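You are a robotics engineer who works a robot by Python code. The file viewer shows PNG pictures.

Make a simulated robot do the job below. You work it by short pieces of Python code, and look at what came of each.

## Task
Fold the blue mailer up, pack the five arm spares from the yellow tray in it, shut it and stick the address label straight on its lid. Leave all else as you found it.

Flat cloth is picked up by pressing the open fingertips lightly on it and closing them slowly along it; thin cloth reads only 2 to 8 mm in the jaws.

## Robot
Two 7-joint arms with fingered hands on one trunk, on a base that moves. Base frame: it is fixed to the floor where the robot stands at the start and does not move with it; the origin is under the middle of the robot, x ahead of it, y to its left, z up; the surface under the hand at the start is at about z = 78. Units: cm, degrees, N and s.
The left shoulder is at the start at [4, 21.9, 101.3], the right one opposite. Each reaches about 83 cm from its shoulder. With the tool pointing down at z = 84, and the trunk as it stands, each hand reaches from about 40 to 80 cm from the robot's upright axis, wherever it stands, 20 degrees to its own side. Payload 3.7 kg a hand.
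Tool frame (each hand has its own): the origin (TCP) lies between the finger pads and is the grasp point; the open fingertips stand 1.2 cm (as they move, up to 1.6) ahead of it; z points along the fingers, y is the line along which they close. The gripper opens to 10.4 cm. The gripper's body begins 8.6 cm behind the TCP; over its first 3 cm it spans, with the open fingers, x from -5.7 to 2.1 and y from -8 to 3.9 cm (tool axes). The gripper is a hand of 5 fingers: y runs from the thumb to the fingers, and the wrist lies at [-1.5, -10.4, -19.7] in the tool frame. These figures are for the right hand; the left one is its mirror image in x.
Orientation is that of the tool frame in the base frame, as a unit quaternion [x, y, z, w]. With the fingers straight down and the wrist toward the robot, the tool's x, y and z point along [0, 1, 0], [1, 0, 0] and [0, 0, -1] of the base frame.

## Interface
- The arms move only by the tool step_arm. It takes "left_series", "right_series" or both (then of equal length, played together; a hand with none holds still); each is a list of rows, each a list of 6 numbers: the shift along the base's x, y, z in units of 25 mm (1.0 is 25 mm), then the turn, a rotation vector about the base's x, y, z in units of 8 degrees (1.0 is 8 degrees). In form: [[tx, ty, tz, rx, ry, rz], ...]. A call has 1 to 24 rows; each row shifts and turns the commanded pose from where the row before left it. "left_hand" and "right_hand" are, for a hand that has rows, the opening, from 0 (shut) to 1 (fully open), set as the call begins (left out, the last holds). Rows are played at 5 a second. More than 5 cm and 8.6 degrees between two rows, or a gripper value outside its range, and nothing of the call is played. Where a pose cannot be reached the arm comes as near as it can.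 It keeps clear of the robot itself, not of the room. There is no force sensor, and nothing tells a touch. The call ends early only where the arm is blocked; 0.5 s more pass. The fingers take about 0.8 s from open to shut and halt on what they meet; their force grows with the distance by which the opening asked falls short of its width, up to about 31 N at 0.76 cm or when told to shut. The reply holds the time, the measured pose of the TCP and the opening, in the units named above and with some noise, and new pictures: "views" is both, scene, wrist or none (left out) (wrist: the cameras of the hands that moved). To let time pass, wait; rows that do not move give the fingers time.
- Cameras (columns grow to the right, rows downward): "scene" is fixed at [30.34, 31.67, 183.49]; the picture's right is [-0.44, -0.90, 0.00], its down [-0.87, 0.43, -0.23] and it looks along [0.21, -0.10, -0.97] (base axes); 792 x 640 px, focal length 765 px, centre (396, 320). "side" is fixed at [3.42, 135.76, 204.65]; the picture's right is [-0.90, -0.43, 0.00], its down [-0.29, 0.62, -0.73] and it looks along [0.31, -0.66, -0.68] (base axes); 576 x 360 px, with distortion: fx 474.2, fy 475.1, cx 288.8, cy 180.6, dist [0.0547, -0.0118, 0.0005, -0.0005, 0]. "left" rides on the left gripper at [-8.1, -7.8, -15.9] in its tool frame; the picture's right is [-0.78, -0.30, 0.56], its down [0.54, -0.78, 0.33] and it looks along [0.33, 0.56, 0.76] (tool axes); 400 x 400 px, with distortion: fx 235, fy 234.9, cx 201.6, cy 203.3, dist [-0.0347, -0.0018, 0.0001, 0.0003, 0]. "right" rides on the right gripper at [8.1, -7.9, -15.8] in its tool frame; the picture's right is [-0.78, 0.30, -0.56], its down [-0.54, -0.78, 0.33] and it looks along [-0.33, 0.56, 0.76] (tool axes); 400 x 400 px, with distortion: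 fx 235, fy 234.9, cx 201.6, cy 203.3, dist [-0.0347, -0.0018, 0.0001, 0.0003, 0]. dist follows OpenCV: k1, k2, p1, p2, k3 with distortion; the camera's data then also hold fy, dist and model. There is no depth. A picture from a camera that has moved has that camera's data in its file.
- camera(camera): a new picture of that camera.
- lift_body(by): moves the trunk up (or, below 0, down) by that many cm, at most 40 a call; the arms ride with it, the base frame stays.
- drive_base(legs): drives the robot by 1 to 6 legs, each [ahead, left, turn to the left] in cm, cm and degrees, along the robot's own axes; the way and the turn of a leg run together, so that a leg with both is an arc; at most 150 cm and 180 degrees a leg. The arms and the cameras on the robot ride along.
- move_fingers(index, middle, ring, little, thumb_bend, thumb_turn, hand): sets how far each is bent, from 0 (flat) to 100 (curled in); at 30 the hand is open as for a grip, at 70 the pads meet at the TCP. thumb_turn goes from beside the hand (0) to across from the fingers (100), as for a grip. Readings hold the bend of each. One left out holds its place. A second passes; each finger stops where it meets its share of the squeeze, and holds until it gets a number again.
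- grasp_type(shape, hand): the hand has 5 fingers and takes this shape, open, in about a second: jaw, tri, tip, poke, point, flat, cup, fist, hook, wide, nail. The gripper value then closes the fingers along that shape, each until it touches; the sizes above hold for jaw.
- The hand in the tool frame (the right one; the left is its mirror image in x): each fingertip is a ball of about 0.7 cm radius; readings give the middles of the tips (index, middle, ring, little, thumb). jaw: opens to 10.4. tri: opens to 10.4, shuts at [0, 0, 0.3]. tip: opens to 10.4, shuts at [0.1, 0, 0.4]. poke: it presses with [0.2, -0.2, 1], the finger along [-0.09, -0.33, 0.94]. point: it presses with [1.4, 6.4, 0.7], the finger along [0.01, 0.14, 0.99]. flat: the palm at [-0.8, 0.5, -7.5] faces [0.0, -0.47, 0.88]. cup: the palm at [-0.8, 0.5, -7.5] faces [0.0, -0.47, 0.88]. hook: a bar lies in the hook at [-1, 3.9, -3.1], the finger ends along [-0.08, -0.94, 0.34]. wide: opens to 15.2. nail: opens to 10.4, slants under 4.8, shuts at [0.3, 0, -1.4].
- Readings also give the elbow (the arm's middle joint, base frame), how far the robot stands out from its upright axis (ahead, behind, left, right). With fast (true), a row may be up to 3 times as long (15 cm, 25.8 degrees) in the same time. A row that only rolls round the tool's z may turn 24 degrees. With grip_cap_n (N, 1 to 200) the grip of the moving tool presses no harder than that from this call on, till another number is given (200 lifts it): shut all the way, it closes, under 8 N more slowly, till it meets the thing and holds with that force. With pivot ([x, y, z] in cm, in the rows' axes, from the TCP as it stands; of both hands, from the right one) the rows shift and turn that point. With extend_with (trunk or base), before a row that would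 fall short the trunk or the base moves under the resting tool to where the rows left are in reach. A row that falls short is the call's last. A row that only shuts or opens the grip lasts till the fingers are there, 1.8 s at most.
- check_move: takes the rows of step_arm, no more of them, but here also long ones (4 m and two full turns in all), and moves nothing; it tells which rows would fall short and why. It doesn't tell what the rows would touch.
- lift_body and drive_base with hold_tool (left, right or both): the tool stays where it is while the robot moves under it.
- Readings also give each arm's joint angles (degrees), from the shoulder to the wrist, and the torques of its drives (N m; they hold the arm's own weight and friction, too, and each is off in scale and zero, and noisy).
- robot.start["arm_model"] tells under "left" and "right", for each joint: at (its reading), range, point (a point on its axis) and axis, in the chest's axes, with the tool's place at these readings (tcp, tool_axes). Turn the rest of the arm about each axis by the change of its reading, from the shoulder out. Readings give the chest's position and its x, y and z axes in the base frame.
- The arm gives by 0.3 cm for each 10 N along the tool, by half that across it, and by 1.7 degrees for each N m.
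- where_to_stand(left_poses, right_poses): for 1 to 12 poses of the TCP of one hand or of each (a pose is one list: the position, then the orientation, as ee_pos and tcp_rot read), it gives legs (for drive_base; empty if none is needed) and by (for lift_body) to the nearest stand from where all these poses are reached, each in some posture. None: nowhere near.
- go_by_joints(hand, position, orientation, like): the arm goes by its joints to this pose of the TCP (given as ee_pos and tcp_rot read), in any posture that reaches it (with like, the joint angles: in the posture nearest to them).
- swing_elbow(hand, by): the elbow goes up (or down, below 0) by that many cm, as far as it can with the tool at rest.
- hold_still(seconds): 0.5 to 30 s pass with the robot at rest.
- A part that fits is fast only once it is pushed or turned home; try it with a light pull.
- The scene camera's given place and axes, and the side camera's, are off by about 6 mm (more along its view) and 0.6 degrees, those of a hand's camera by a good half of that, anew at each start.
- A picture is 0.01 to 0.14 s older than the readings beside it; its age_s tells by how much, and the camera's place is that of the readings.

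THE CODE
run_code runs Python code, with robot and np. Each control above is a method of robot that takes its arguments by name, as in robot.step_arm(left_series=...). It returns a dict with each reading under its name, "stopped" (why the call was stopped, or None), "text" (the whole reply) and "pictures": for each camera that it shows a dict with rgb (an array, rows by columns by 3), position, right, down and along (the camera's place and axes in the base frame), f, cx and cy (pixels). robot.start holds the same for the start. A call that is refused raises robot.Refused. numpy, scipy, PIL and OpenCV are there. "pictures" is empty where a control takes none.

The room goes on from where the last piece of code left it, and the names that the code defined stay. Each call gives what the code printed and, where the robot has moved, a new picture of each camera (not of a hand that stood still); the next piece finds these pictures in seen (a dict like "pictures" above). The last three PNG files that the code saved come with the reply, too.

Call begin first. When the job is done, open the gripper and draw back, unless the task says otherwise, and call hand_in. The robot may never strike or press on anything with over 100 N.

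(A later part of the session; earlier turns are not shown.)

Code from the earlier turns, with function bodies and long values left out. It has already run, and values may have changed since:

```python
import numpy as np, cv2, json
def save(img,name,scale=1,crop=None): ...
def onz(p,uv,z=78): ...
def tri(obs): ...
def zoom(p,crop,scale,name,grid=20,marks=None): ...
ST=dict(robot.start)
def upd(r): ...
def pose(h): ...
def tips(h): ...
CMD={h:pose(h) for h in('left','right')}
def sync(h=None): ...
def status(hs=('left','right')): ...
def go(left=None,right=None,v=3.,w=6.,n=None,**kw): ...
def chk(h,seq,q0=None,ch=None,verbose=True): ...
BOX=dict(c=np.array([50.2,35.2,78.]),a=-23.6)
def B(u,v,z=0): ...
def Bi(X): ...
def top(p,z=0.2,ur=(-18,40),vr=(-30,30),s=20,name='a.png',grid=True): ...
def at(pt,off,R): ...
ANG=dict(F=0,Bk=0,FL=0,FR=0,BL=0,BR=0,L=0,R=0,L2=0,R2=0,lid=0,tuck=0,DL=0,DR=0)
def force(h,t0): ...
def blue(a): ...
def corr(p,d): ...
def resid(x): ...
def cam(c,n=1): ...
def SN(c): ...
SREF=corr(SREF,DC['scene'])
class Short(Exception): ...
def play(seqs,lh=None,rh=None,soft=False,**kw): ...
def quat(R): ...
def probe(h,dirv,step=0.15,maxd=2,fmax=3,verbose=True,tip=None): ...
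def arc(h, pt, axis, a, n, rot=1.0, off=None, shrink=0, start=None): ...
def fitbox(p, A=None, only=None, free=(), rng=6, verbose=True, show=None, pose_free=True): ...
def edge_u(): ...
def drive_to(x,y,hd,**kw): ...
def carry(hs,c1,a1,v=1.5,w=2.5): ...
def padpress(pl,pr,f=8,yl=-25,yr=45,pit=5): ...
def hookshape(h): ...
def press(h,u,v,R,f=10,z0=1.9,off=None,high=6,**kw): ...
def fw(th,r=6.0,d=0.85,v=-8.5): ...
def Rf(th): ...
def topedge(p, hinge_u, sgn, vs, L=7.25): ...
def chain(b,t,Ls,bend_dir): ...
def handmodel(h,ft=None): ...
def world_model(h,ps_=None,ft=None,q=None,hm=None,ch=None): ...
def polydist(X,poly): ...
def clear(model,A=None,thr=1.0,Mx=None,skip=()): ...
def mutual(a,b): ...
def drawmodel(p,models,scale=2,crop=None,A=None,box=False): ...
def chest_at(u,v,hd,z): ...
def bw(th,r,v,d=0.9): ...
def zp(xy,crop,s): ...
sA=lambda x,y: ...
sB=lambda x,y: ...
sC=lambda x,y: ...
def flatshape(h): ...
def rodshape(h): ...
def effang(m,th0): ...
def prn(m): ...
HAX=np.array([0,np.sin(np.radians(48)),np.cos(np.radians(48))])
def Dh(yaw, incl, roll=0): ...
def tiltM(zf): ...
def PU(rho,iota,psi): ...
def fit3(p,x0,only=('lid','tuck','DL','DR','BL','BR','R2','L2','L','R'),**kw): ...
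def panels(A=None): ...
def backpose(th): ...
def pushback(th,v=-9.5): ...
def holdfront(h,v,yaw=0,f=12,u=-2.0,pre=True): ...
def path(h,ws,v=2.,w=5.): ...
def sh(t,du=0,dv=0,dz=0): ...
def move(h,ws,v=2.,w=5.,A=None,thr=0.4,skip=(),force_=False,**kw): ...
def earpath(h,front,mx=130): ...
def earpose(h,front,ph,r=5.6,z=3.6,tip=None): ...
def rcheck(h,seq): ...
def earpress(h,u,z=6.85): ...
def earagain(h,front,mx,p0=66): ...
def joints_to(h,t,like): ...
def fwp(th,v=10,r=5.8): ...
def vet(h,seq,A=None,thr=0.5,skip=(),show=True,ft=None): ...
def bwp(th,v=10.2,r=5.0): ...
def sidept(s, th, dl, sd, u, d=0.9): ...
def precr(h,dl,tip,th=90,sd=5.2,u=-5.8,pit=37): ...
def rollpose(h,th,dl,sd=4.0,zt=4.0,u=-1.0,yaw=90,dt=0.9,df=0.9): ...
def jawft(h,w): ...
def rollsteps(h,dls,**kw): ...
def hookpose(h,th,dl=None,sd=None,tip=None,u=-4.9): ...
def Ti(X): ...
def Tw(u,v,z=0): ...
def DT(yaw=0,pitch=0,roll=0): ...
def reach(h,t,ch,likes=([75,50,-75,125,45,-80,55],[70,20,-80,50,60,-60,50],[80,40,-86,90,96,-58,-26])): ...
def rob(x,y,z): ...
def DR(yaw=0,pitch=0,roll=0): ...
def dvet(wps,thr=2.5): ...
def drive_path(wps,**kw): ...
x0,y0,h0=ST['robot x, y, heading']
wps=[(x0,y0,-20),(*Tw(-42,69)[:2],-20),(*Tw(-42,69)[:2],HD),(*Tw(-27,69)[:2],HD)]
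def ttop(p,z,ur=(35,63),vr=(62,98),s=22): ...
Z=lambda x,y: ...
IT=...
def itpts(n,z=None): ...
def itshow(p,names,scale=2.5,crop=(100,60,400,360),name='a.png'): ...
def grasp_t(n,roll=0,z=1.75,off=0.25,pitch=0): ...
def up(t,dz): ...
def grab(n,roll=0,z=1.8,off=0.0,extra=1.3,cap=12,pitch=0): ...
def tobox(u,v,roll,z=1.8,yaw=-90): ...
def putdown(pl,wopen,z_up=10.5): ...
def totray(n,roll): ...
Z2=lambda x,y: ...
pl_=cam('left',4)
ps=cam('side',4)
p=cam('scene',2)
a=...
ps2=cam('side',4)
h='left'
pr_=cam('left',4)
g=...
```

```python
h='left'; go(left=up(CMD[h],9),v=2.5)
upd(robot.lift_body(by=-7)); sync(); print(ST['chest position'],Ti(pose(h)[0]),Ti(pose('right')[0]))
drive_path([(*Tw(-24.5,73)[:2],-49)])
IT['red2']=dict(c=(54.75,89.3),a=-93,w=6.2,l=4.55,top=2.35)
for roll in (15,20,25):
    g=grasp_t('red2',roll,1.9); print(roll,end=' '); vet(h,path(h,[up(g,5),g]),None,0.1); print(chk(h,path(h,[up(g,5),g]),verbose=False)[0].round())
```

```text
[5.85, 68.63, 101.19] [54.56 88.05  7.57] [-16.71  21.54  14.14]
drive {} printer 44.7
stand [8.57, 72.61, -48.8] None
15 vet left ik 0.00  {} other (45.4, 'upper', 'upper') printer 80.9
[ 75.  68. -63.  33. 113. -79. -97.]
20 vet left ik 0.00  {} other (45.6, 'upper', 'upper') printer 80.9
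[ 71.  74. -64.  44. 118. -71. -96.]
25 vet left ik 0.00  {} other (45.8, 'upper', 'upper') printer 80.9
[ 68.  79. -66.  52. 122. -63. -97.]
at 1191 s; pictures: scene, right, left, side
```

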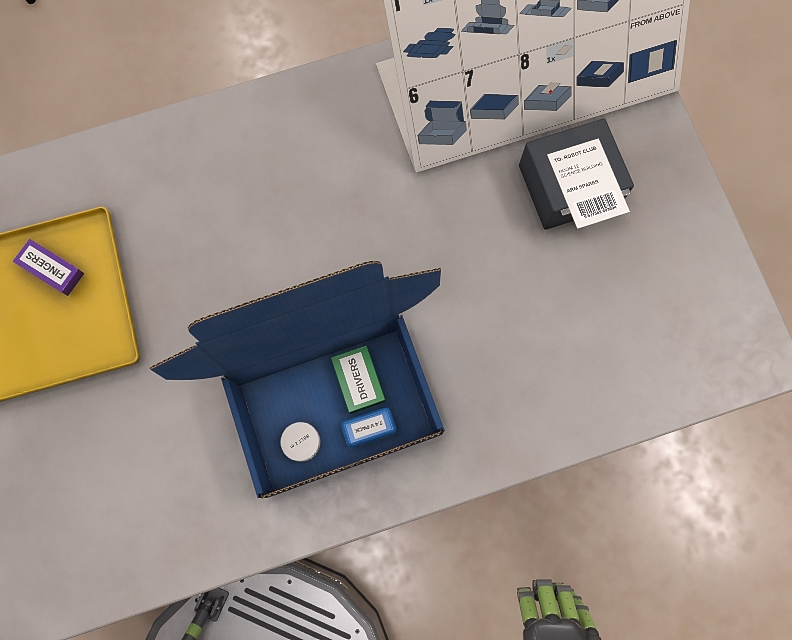

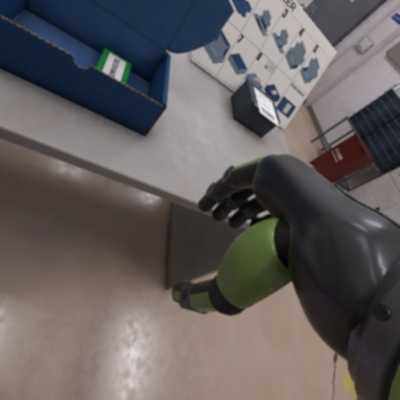

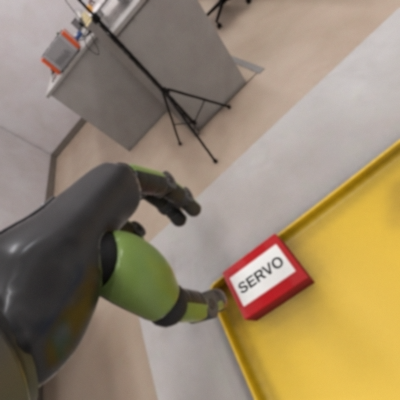

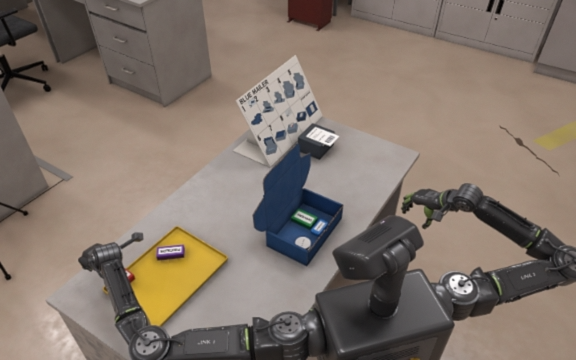

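```python
h='left'; pa=cam(h,3)
g=grasp_t('red2',18,1.9); move(h,[up(g,5),up(g,3)],v=2,w=5,lh=7.0/10.4,thr=0.3); pb=cam(h,3); print(Ti(tips(h))[[0,1,4]])
save(np.hstack([ttop(pa,2.35,(48,60),(83,98),30),ttop(pa,1.2,(48,60),(83,98),30)]),'a.png')
save(np.hstack([ttop(pb,2.35,(48,60),(83,98),30),ttop(pb,1.2,(48,60),(83,98),30)]),'b.png'); itshow(pb,['red2'],name='c.png')
```

```text
vet left ik 0.00  {} other (45.5, 'upper', 'upper') printer 80.9
[[53.49 84.92  4.28]
 [55.16 84.85  4.91]
 [54.69 93.2   4.67]]
at 1195 s; pictures: scene, left, side, a.png, b.png, c.png
```

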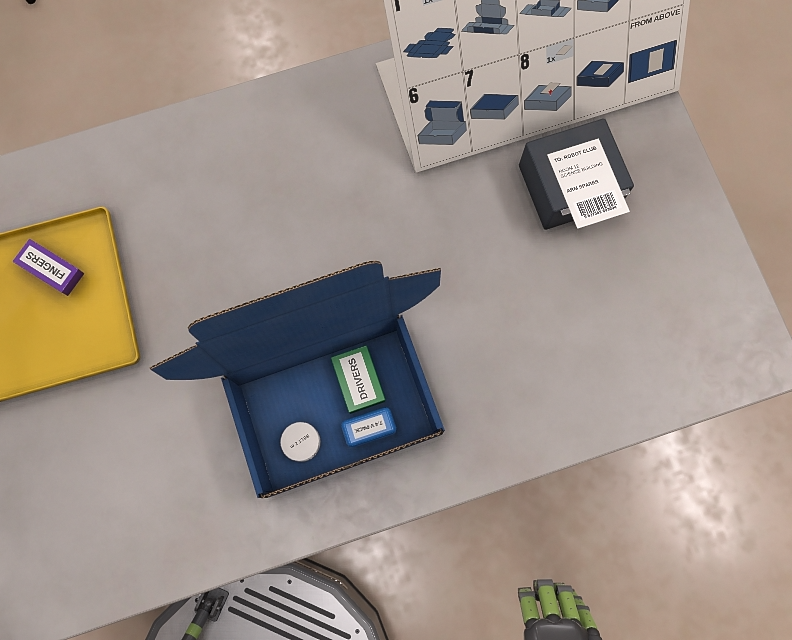

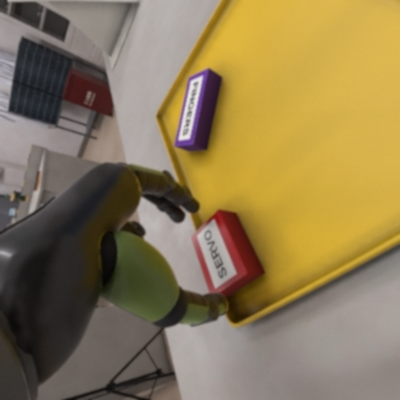

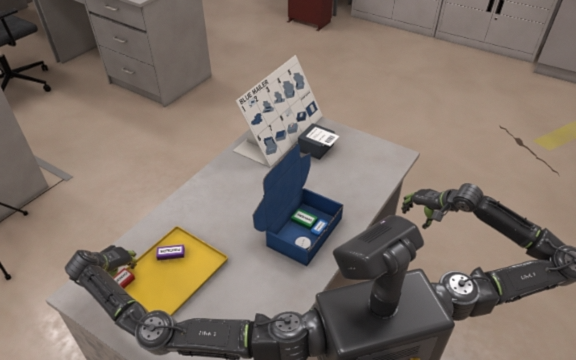

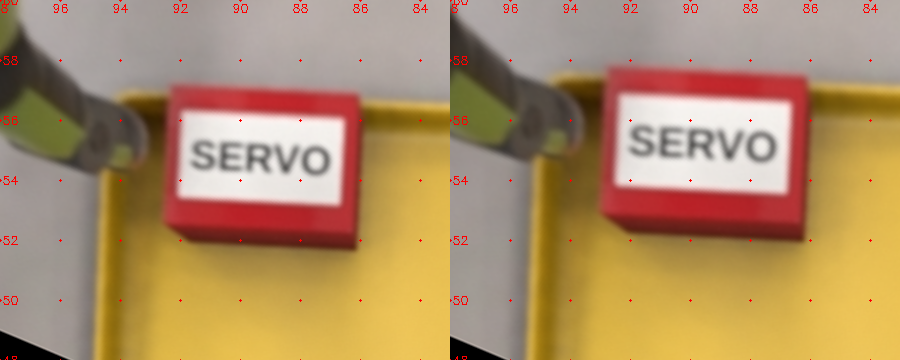

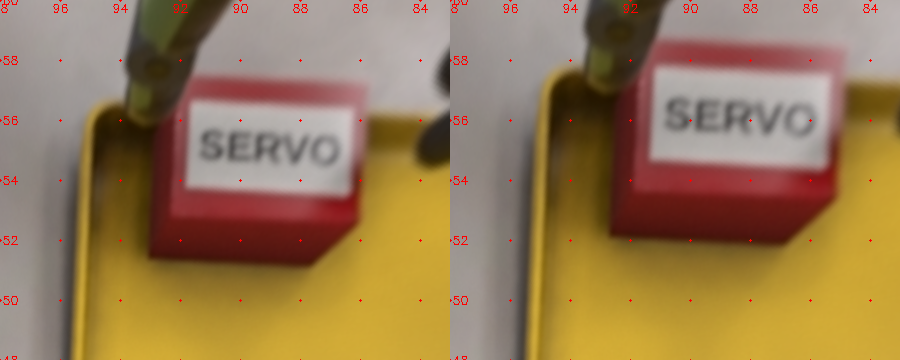

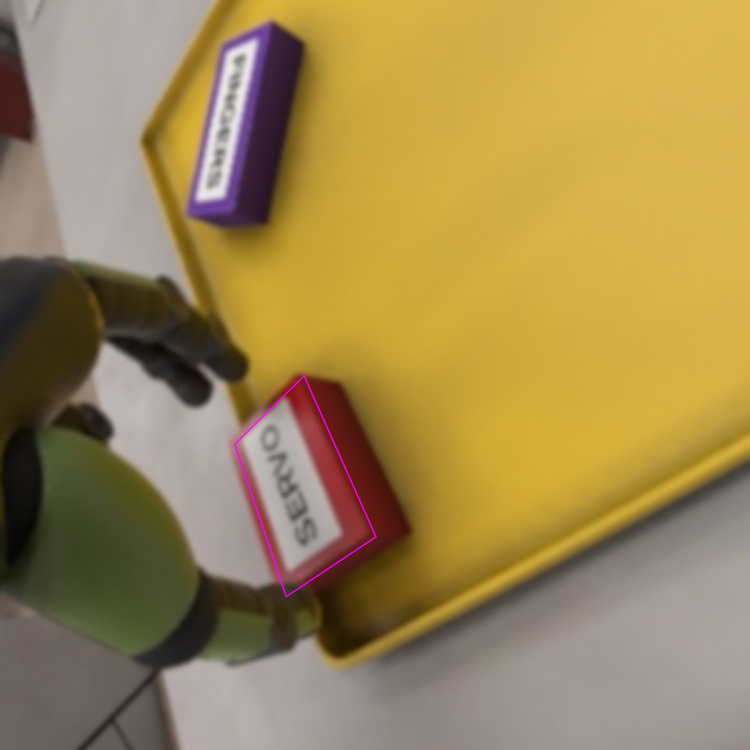

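```python
IT['red2']['c']=(54.8,89.5)
g=grab('red2',18,z=1.9,extra=0.9)
p=cam('scene',2); zoom(cam('left',2),(100,100,350,350),3.5,'a.png'); print(Ti(onz(p,[(137,361),(106,208)],79.15)))
```

```text
vet left ik 0.00  {} other (45.5, 'upper', 'upper') printer 81.1
down [[53.82, 85.18, 1.44], [55.48, 85.12, 2.07], [55.04, 93.63, 1.88]] F [ 0.12 -0.95 -0.34]
shut 5.56 [[53.85, 86.07, 1.24], [55.44, 85.96, 1.82], [55.01, 93.1, 1.67]]
lifted 5.57
[[32.2  64.22  1.15]
 [55.61 63.07  1.15]]
at 1200 s; pictures: scene, left, side, a.png
```

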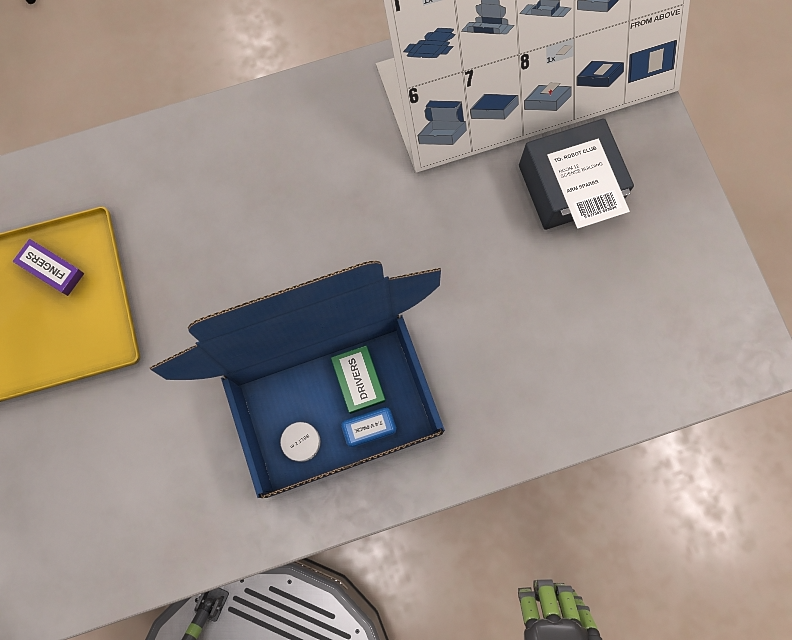

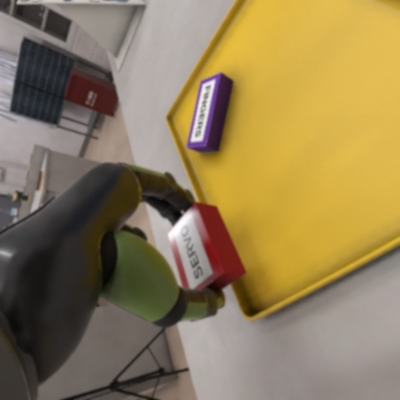

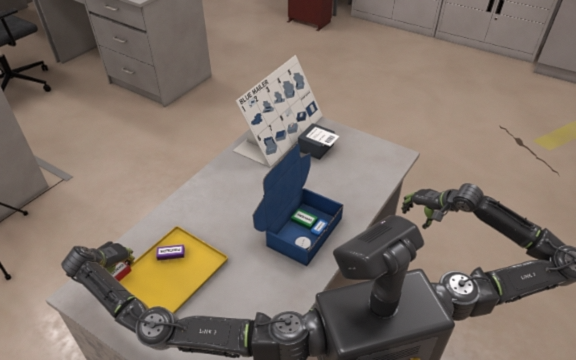

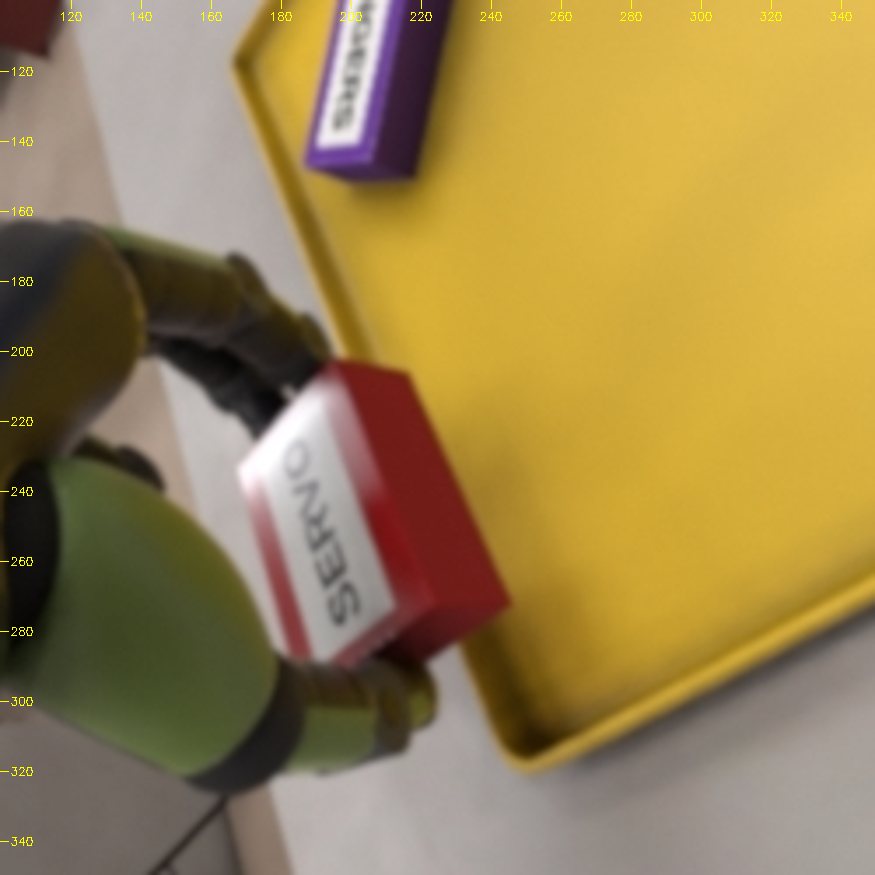

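```python
pl=tobox(3.8,4.1,18,z=1.85); putdown(pl,6.9)
IT['purple'].update(c=(49.55,72.85),a=-51.3)
totray('purple',12)
p=cam('scene',2); top(p,2.1,(-10,10),(-15,15),30,'s.png'); pr_=cam('left',3); itshow(pr_,['purple']); status(['left'])
```

```text
vet left ik 0.22  {} other (27.5, 'camera', 'camera') printer 36.8
w 5.55
touch False [3.84 3.95 1.8 ] 5.55
[[3.14, -0.0, 1.22], [4.74, -0.03, 1.76], [3.8, 8.49, 1.64]]
vet left ik 0.00  {} other (24.8, 'camera', 'palm') printer 33.8
left p [81.69 62.19 84.21] err [-0.01 -0.2   0.51] 0.5deg w 6.95 q [ 76  70 -66  83  72 -63  -1]
at 1225 s; pictures: scene, left, side, s.png, a.png
```

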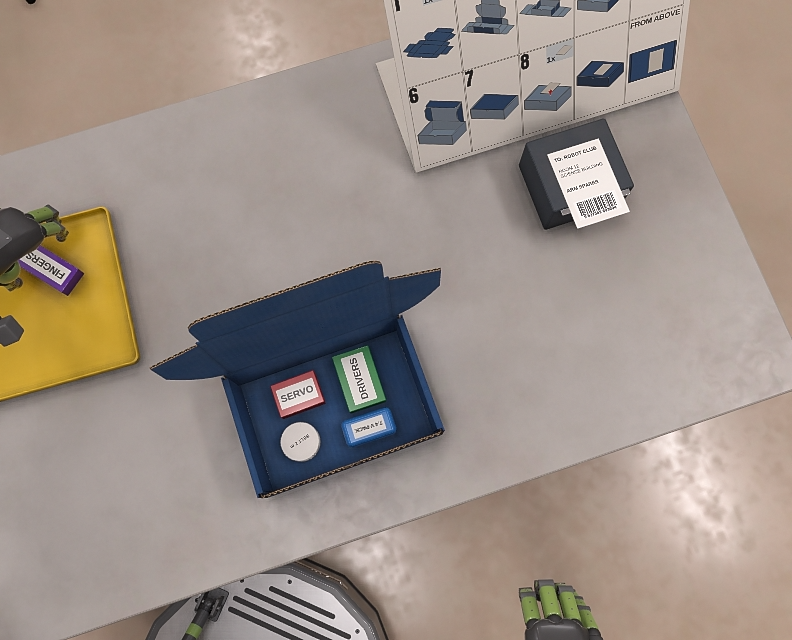

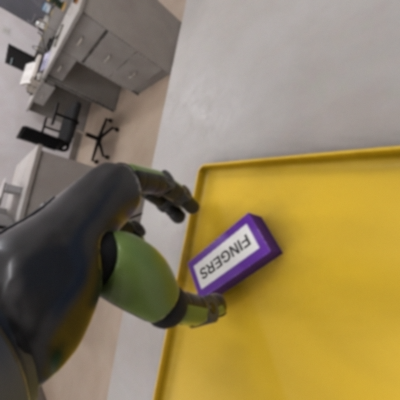

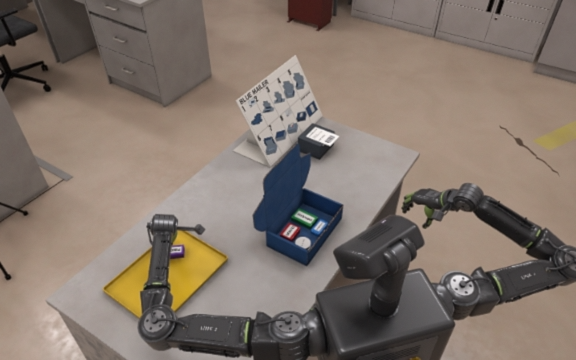

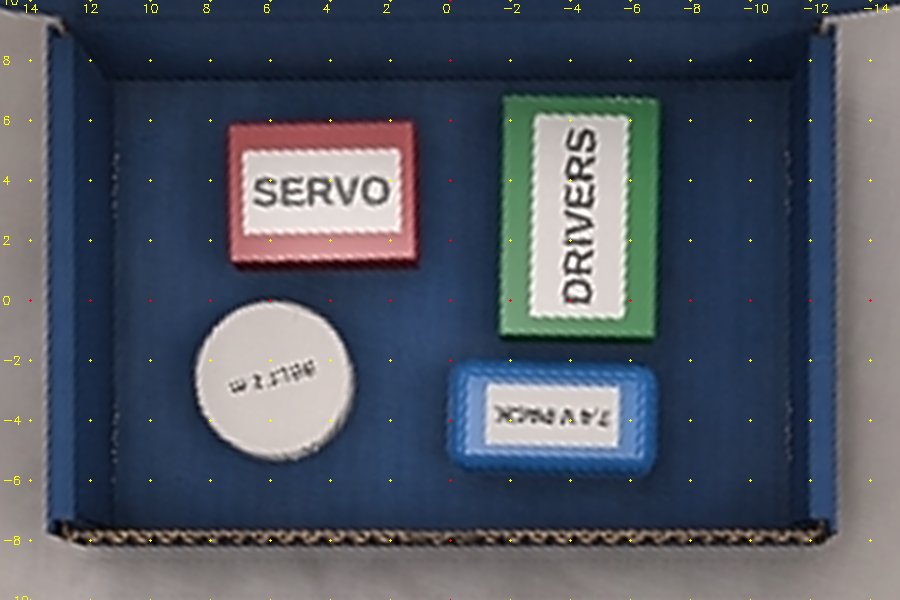

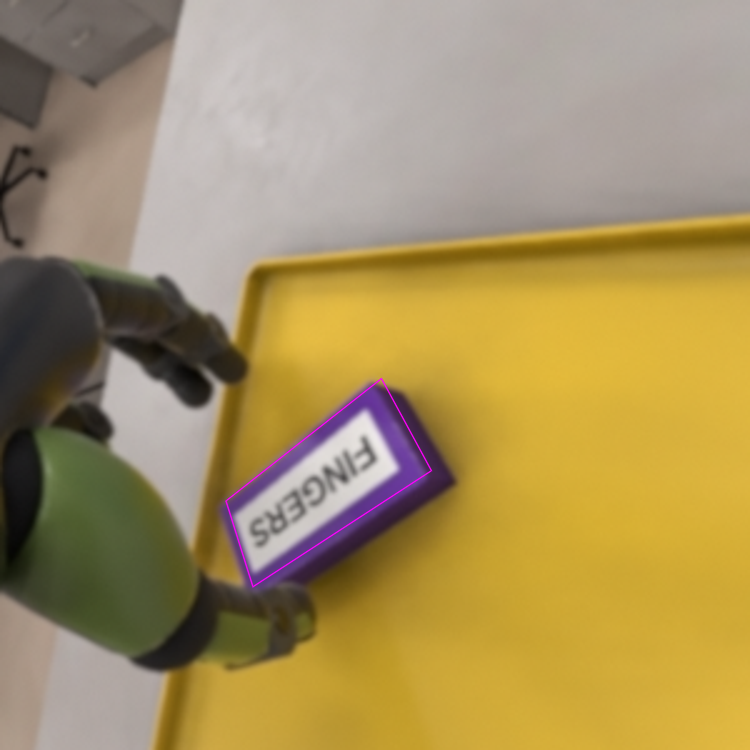

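```python
IT['purple']['c']=(49.7,73.05)
g=grab('purple',12,z=1.8)
pl=tobox(2.7,-4.3,12,z=3.65); 
go(left=up(pl,0.8),v=1.2); ok=probe('left',[0,0,-1],0.2,1.4,2.5,verbose=True)
zoom(cam('left',2),(100,100,350,350),3.5,'a.png')
```

```text
vet left ik 0.00  {} other (45.5, 'upper', 'upper') printer 65.0
down [[51.02, 70.11, 1.49], [52.38, 71.1, 1.89], [47.57, 75.69, 1.75]] F [-0.27 -1.83 -0.31]
shut 3.41 [[50.48, 70.65, 1.48], [51.83, 71.7, 1.87], [48.12, 75.12, 1.82]]
lifted 3.44
vet left ik 0.00  {} other (23.4, 'camera', 'palm') printer 29.4
w 3.43
0.20 [ 2.61 -4.21  4.35] F [ 0.19 -0.04  0.79] lag 0.13 [57.0, 58.0, 100.0, 100.0, 56.0, 100.0]
0.40 [ 2.57 -4.38  4.04] F [0.56 0.5  0.35] lag 0.02 [57.0, 58.0, 100.0, 100.0, 56.0, 100.0]
0.60 [ 2.59 -4.26  4.02] F [-0.48  1.77  2.93] lag 0.20 [57.0, 58.0, 100.0, 100.0, 56.0, 100.0]
at 1242 s; pictures: scene, left, side, a.png
```

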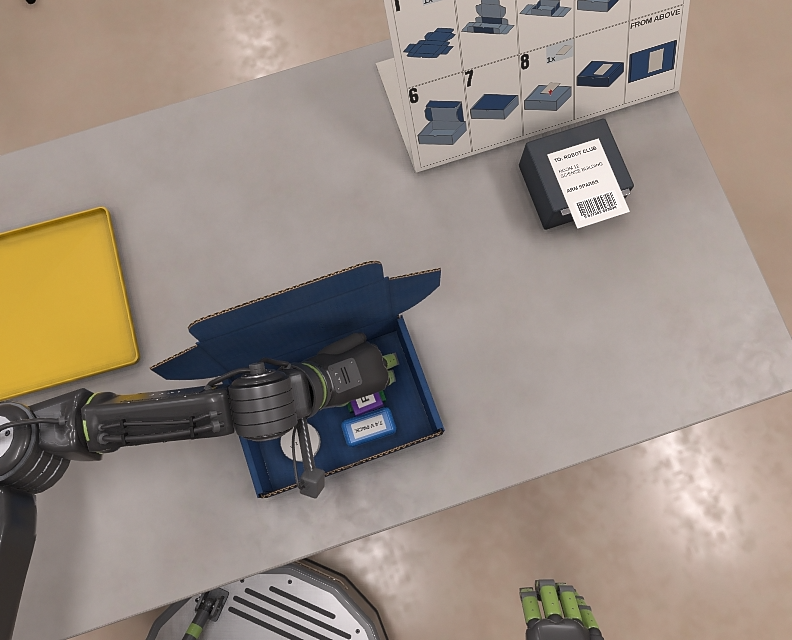

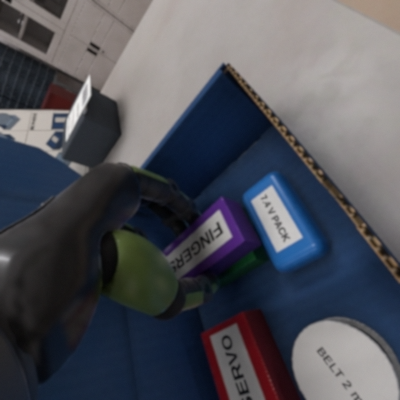

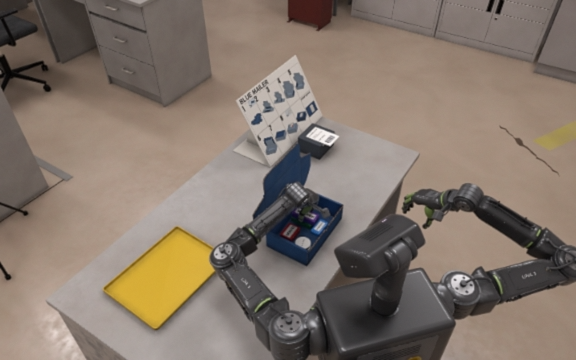

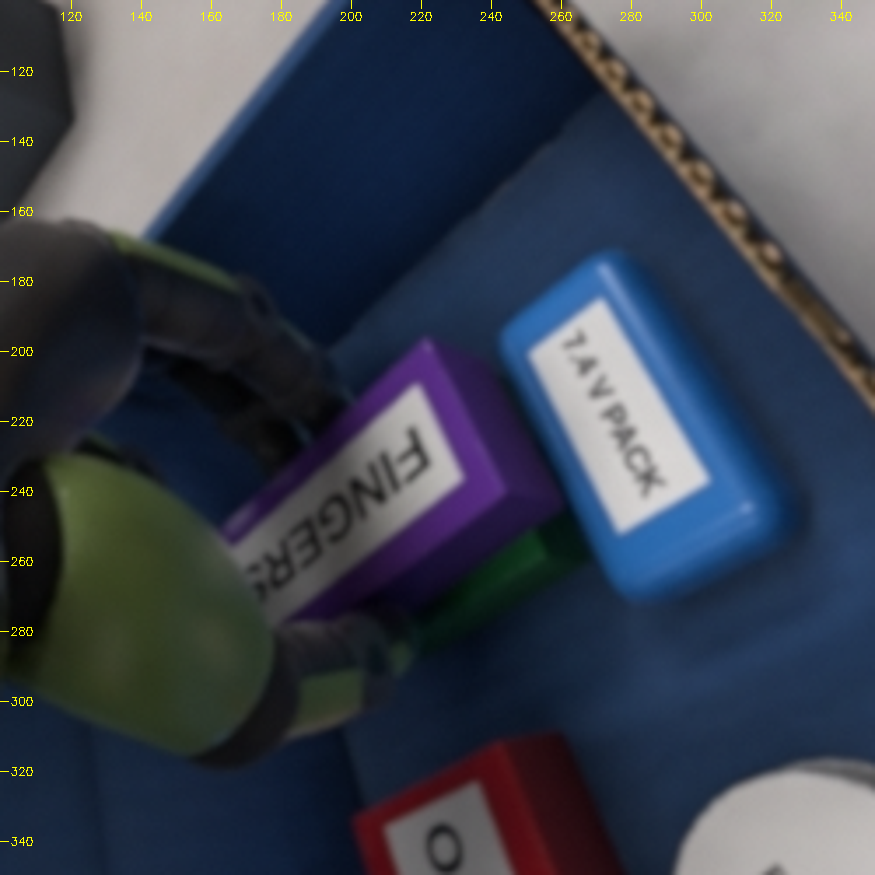

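```python
h='left'; go(left=(None,None),lh=5.2/10.4,n=3); go(left=up(CMD[h],2.5),v=1); go(left=(B(1.5,-3,12),None),v=2)
move(h,[(B(0,18,12.5),CMD[h][1]),(Tw(22,80,9),DT(-90,0,0))],v=3,w=6,thr=0.6,lh=1.0)
p=cam('scene',3); print(type(SREF), list(SREF) if isinstance(SREF,dict) else None)
ref=SREF if 'rgb' in SREF else None
def traycmp(p):
    a=ttop(dict(p,rgb=ref['rgb']),1.15,(28,64),(58,84),16); b=ttop(p,1.15,(28,64),(58,84),16); save(np.hstack([a,b,(a//2+b//2)]),'b.png')
traycmp(p); top(p,2.1,(-10,10),(-15,15),30,'s.png'); print(ST['left_fingertips'])
```

```text
vet left ik 0.00  {} other (26.5, 'camera', 'palm') printer 33.5
<class 'dict'> ['position', 'right', 'down', 'along', 'f', 'cx', 'cy', 'age_s', 'rgb']
[[-0.86, 5.74, 0.34], [0.91, 5.88, 0.36], [2.37, -0.66, -5.51], [3.73, -0.8, -6.22], [0.03, -5.98, 0.19]]
at 1251 s; pictures: scene, left, side, b.png, s.png
```

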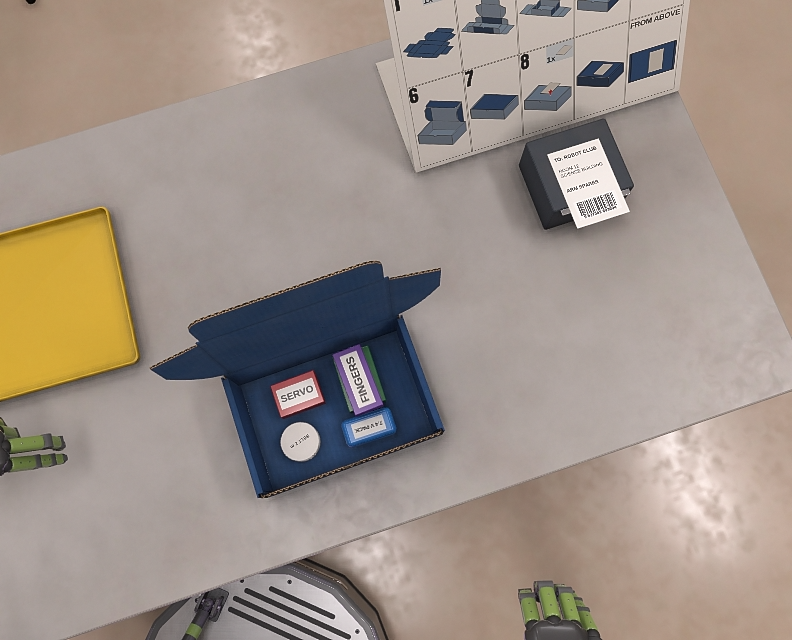

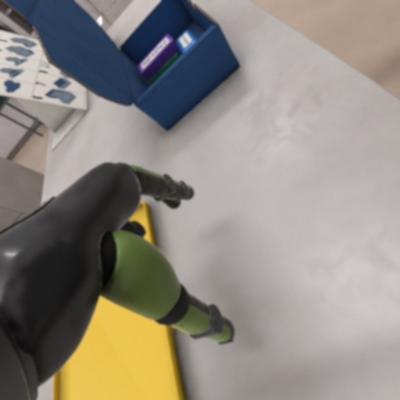

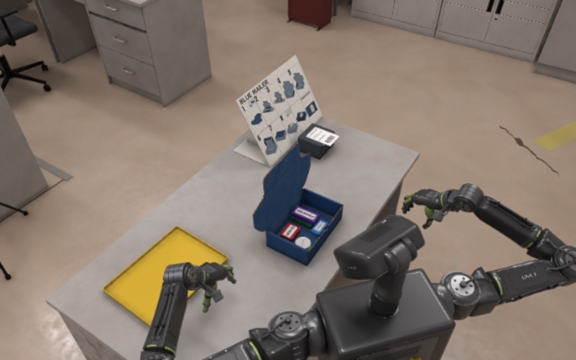

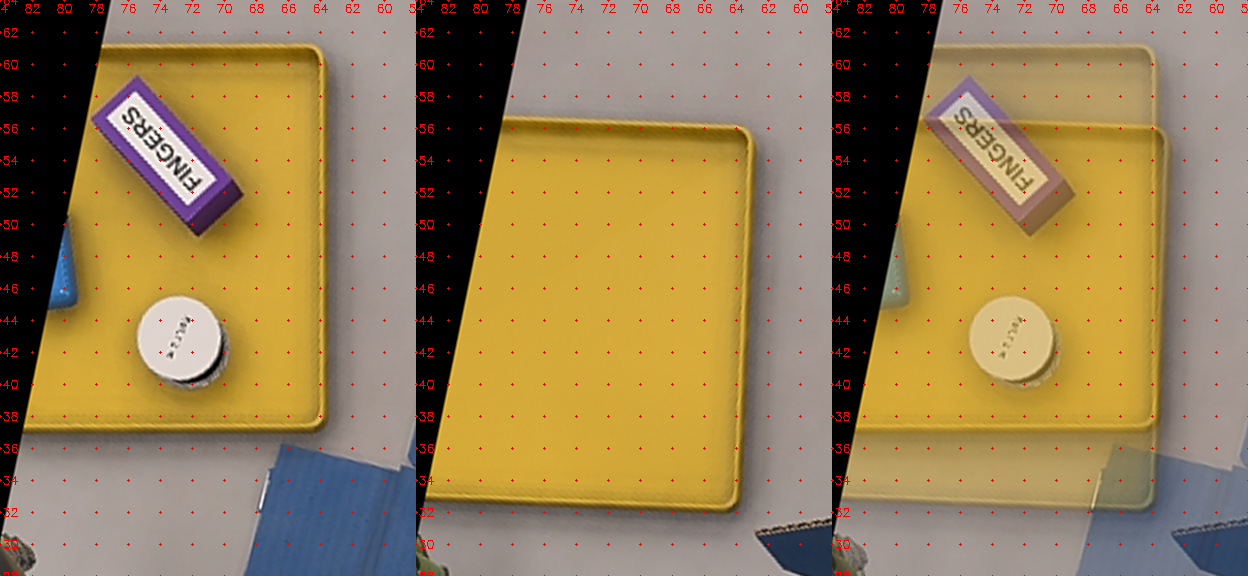

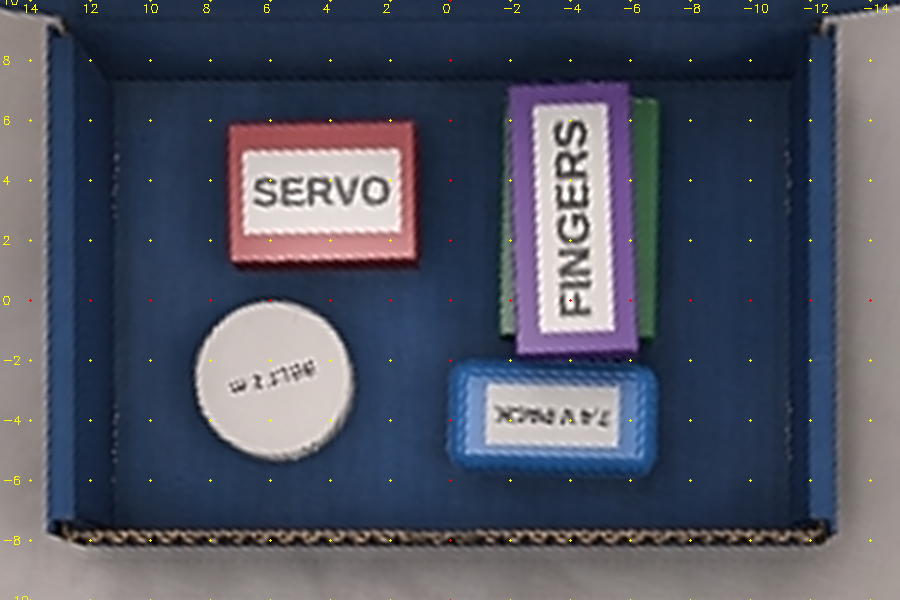

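```python
h='left'; R=DT(-94.2,0,0); o=[0.47,0,0.28]
move(h,[at(Tw(30,80,4),o,R),at(Tw(30,80,1.1),o,R)],v=1.5,w=5,thr=0.1); print(Ti(tips(h))[[0,1,4]])
go(left=at(Tw(35.8,80,1.1),o,R),v=0.5); print(Ti(tips(h))[[0,1,4]])
traycmp(cam('scene',2))
```

```text
vet left ik 0.00  {} other (45.8, 'upper', 'upper') printer 70.1
[[28.37 74.45  1.04]
 [30.12 74.19  1.03]
 [30.08 86.08  1.11]]
[[34.09 74.38  0.97]
 [35.84 74.12  0.96]
 [35.8  86.01  1.04]]
at 1258 s; pictures: scene, left, side, b.png
```

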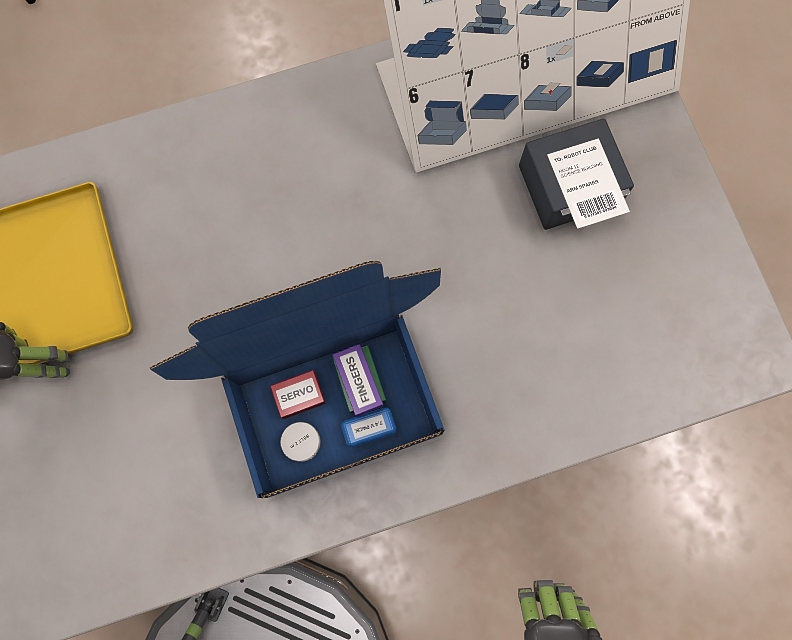

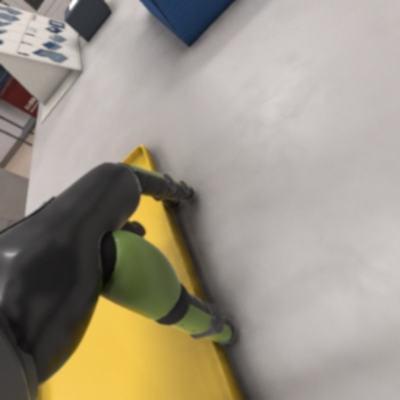

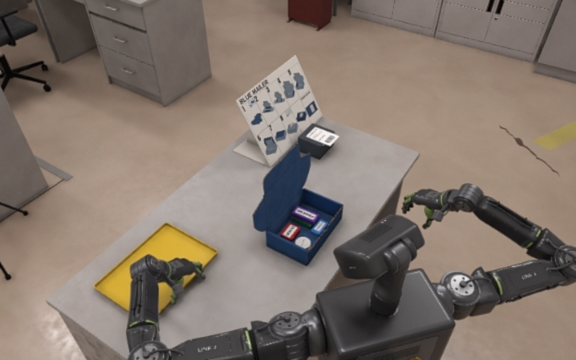

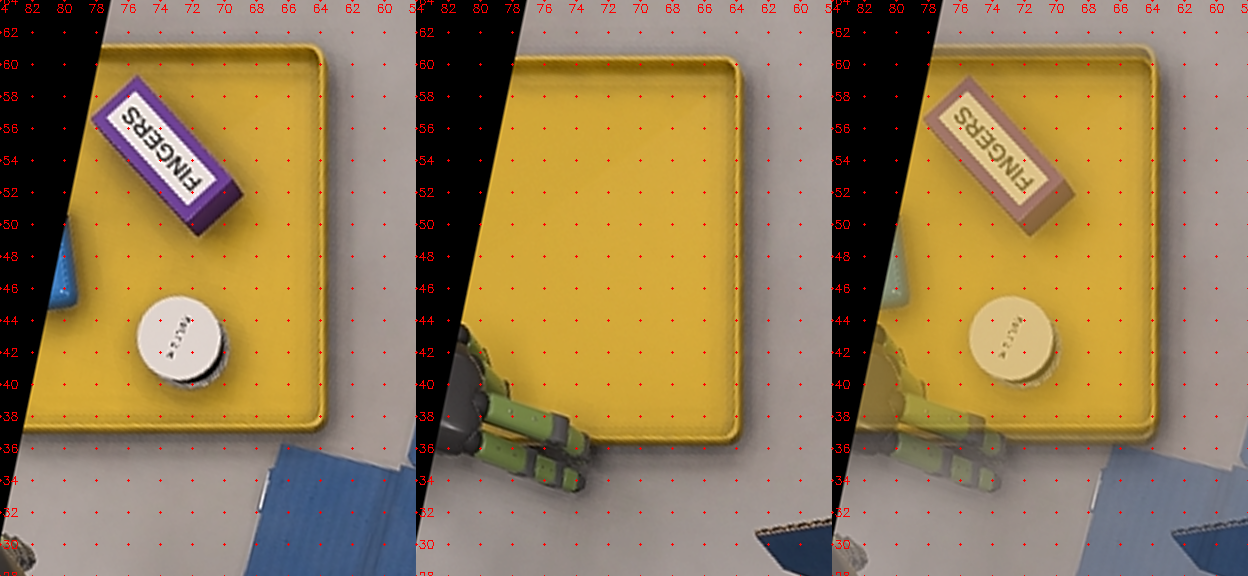

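```python
h='left'; go(left=at(Tw(36.55,80,1.1),o,R),v=0.3); go(left=at(Tw(34,80,2.5),o,R),v=1)
move(h,[at(Tw(28,82,12),o,R),(Tw(24,80,15),DT(-40,5))],v=2.5,w=6)
p=cam('scene',3); traycmp(p)
r=fitbox(p,only=('lid','tuck','DL','DR','L','R','F'),free=('lid',)); ANG.update(r)
print(HAX)
```

```text
vet left ik 0.00  {} other (45.6, 'upper', 'upper') printer 70.5
BOX [45.47 34.45 78.  ] -6.53 n 163 med 0.46 {'lid': -2.4}
[0.   0.74 0.67]
at 1264 s; pictures: scene, left, side, b.png
```

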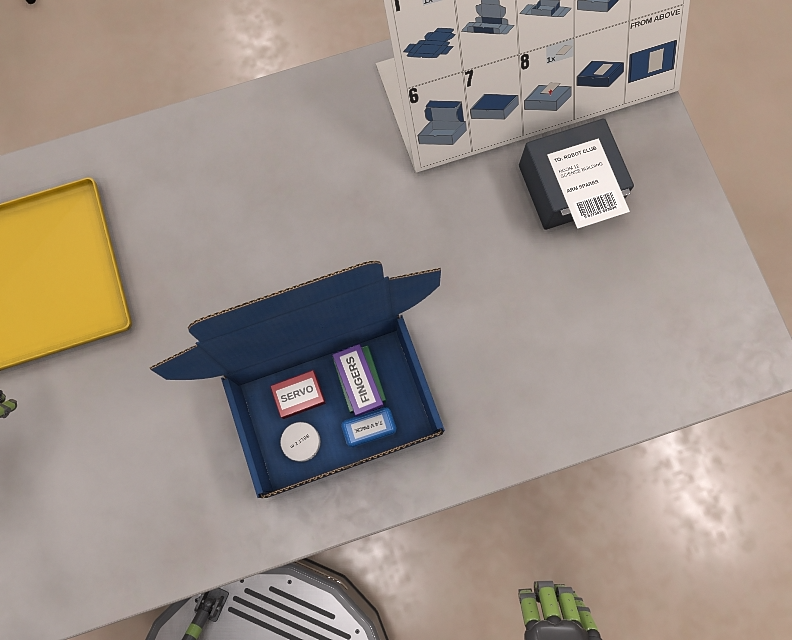

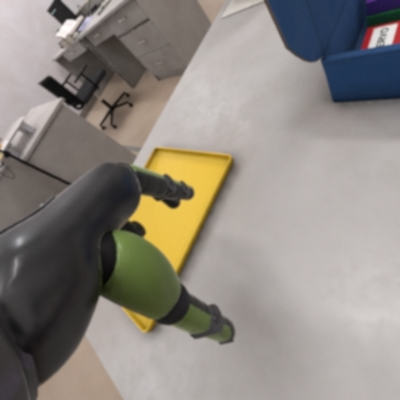

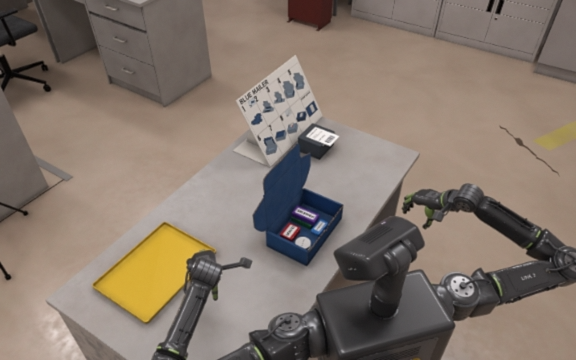

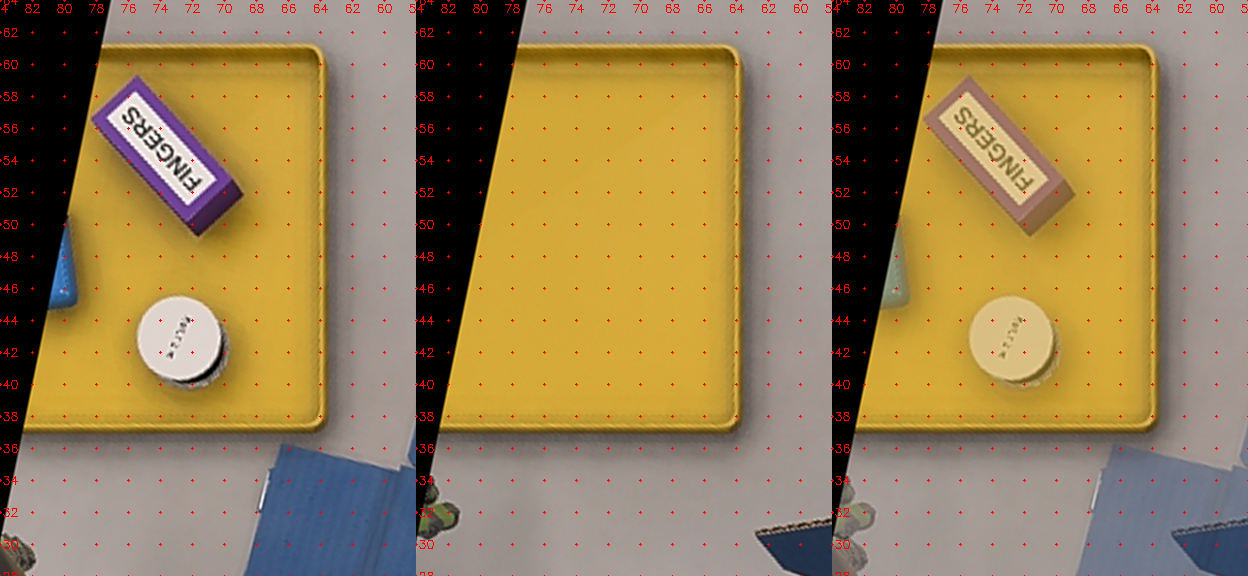

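```python
move('left',[(Tw(14,80,21),DT(-25,5))],v=2.5,w=6)
upd(robot.lift_body(by=4)); sync()
x0,y0,h0=ST['robot x, y, heading']; a=BOX['a']
wps=[(*Tw(-44,70)[:2],h0),(*Tw(-44,70)[:2],a),(*B(-61,0)[:2],a),(*B(-52,0)[:2],a)]
drive_path(wps); status(); print(Bi(pose('left')[0]),Bi(pose('right')[0]),ST['chest position'])
flatshape('left'); flatshape('right')
```

```text
vet left ik 2.15 [ 43. 106.  11. 144. 108. -94.  66.] {} other (42.6, 'camera', 'camera') printer 72.9
left hand would fall short: row 2, 3, 4, 5 (row 2: joint 4 at its end (1 is at the shoulder); short by 1.3 cm and 2.0 degrees; the last pose is in reach with the trunk moved by -5.0 cm; with extend_with the robot looks for a place from which the rows are in reach)
left fingertips at the last pose, as now bent (base frame): [[51.8, 70.7, 99.1], [53.0, 72.1, 99.1], [47.9, 77.2, 104.4], [48.4, 78.3, 105.1], [42.5, 77.7, 98.2]]
Traceback (most recent call last):
  File "code146", line 1, in <module>
    move('left',[(Tw(14,80,21),DT(-25,5))],v=2.5,w=6)
    ~~~~^^^^^^^^^^^^^^^^^^^^^^^^^^^^^^^^^^^^^^^^^^^^^
  File "code65", line 23, in move
    if not vet(h,seq,A,thr,skip) and not force_: raise Short('path not clear')
                                                 ^^^^^^^^^^^^^^^^^^^^^^^^^^^^^
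Short: path not clear
at 1264 s; pictures: scene, side
```

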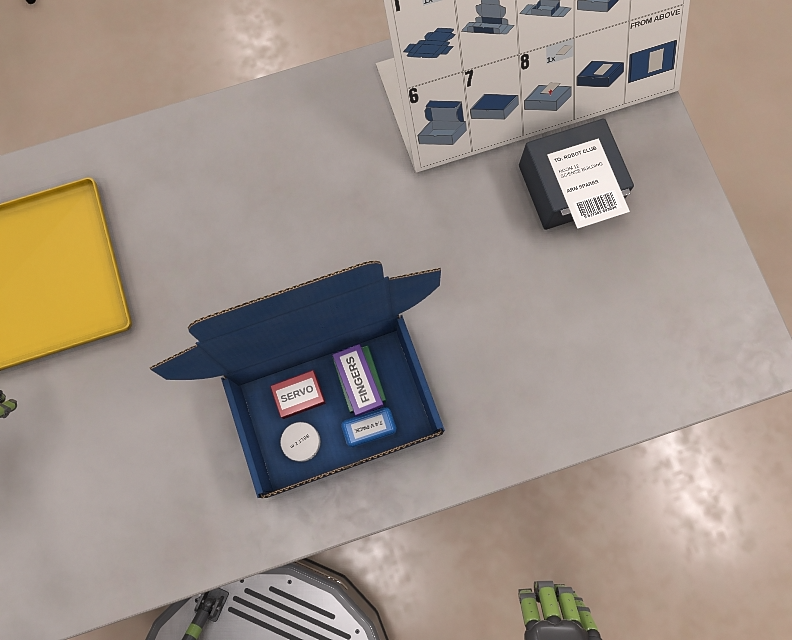

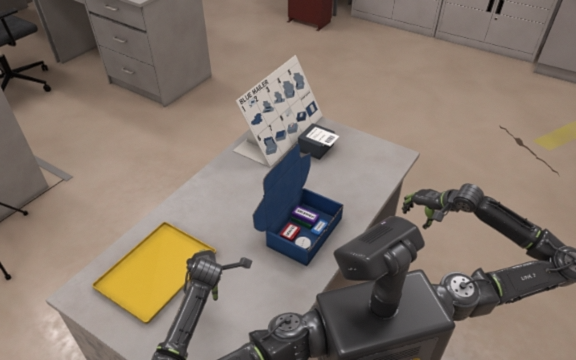

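```python
upd(robot.lift_body(by=4)); sync()
x0,y0,h0=ST['robot x, y, heading']; a=BOX['a']
wps=[(*Tw(-44,70)[:2],h0),(*Tw(-44,70)[:2],a),(*B(-61,0)[:2],a),(*B(-52,0)[:2],a)]
drive_path(wps); status(); print(Bi(pose('left')[0]),Bi(pose('right')[0]),ST['chest position'])
flatshape('left'); flatshape('right')
```

```text
drive {} printer 23.5
stand [-10.83, 72.07, -48.5] None
stand [-10.92, 72.4, -6.7] None
stand [-15.13, 41.12, -6.8] None
stand [-6.2, 40.01, -6.7] None
left p [29.71 73.24 96.96] err [0. 0. 0.] 0.0deg w 9.78 q [ 73 112 -49 139  90 -66  36]
right p [27.9   6.29 96.09] err [0. 0. 0.] 0.0deg w 6.06 q [ 94  92 -72 132  92 -62  18]
[-20.07  36.75  18.96] [-14.25 -29.97  18.09] [-6.32, 40.23, 104.93]
left [2.0, 0.0, 0.0, 3.0, 33.0, 0.0] [[-1.09, 9.37, -2.03], [1.06, 10.56, -1.94], [3.24, 9.68, -2.35], [5.53, 7.34, -3.56], [-10.69, -1.74, -7.49]]
right [0.0, 0.0, 0.0, 0.0, 1.0, 0.0] [[1.03, 9.61, -2.38], [-1.11, 10.58, -1.94], [-3.25, 9.79, -2.45], [-5.51, 7.47, -3.61], [10.77, -4.64, -8.88]]
at 1280 s; pictures: scene, right, left, side
```

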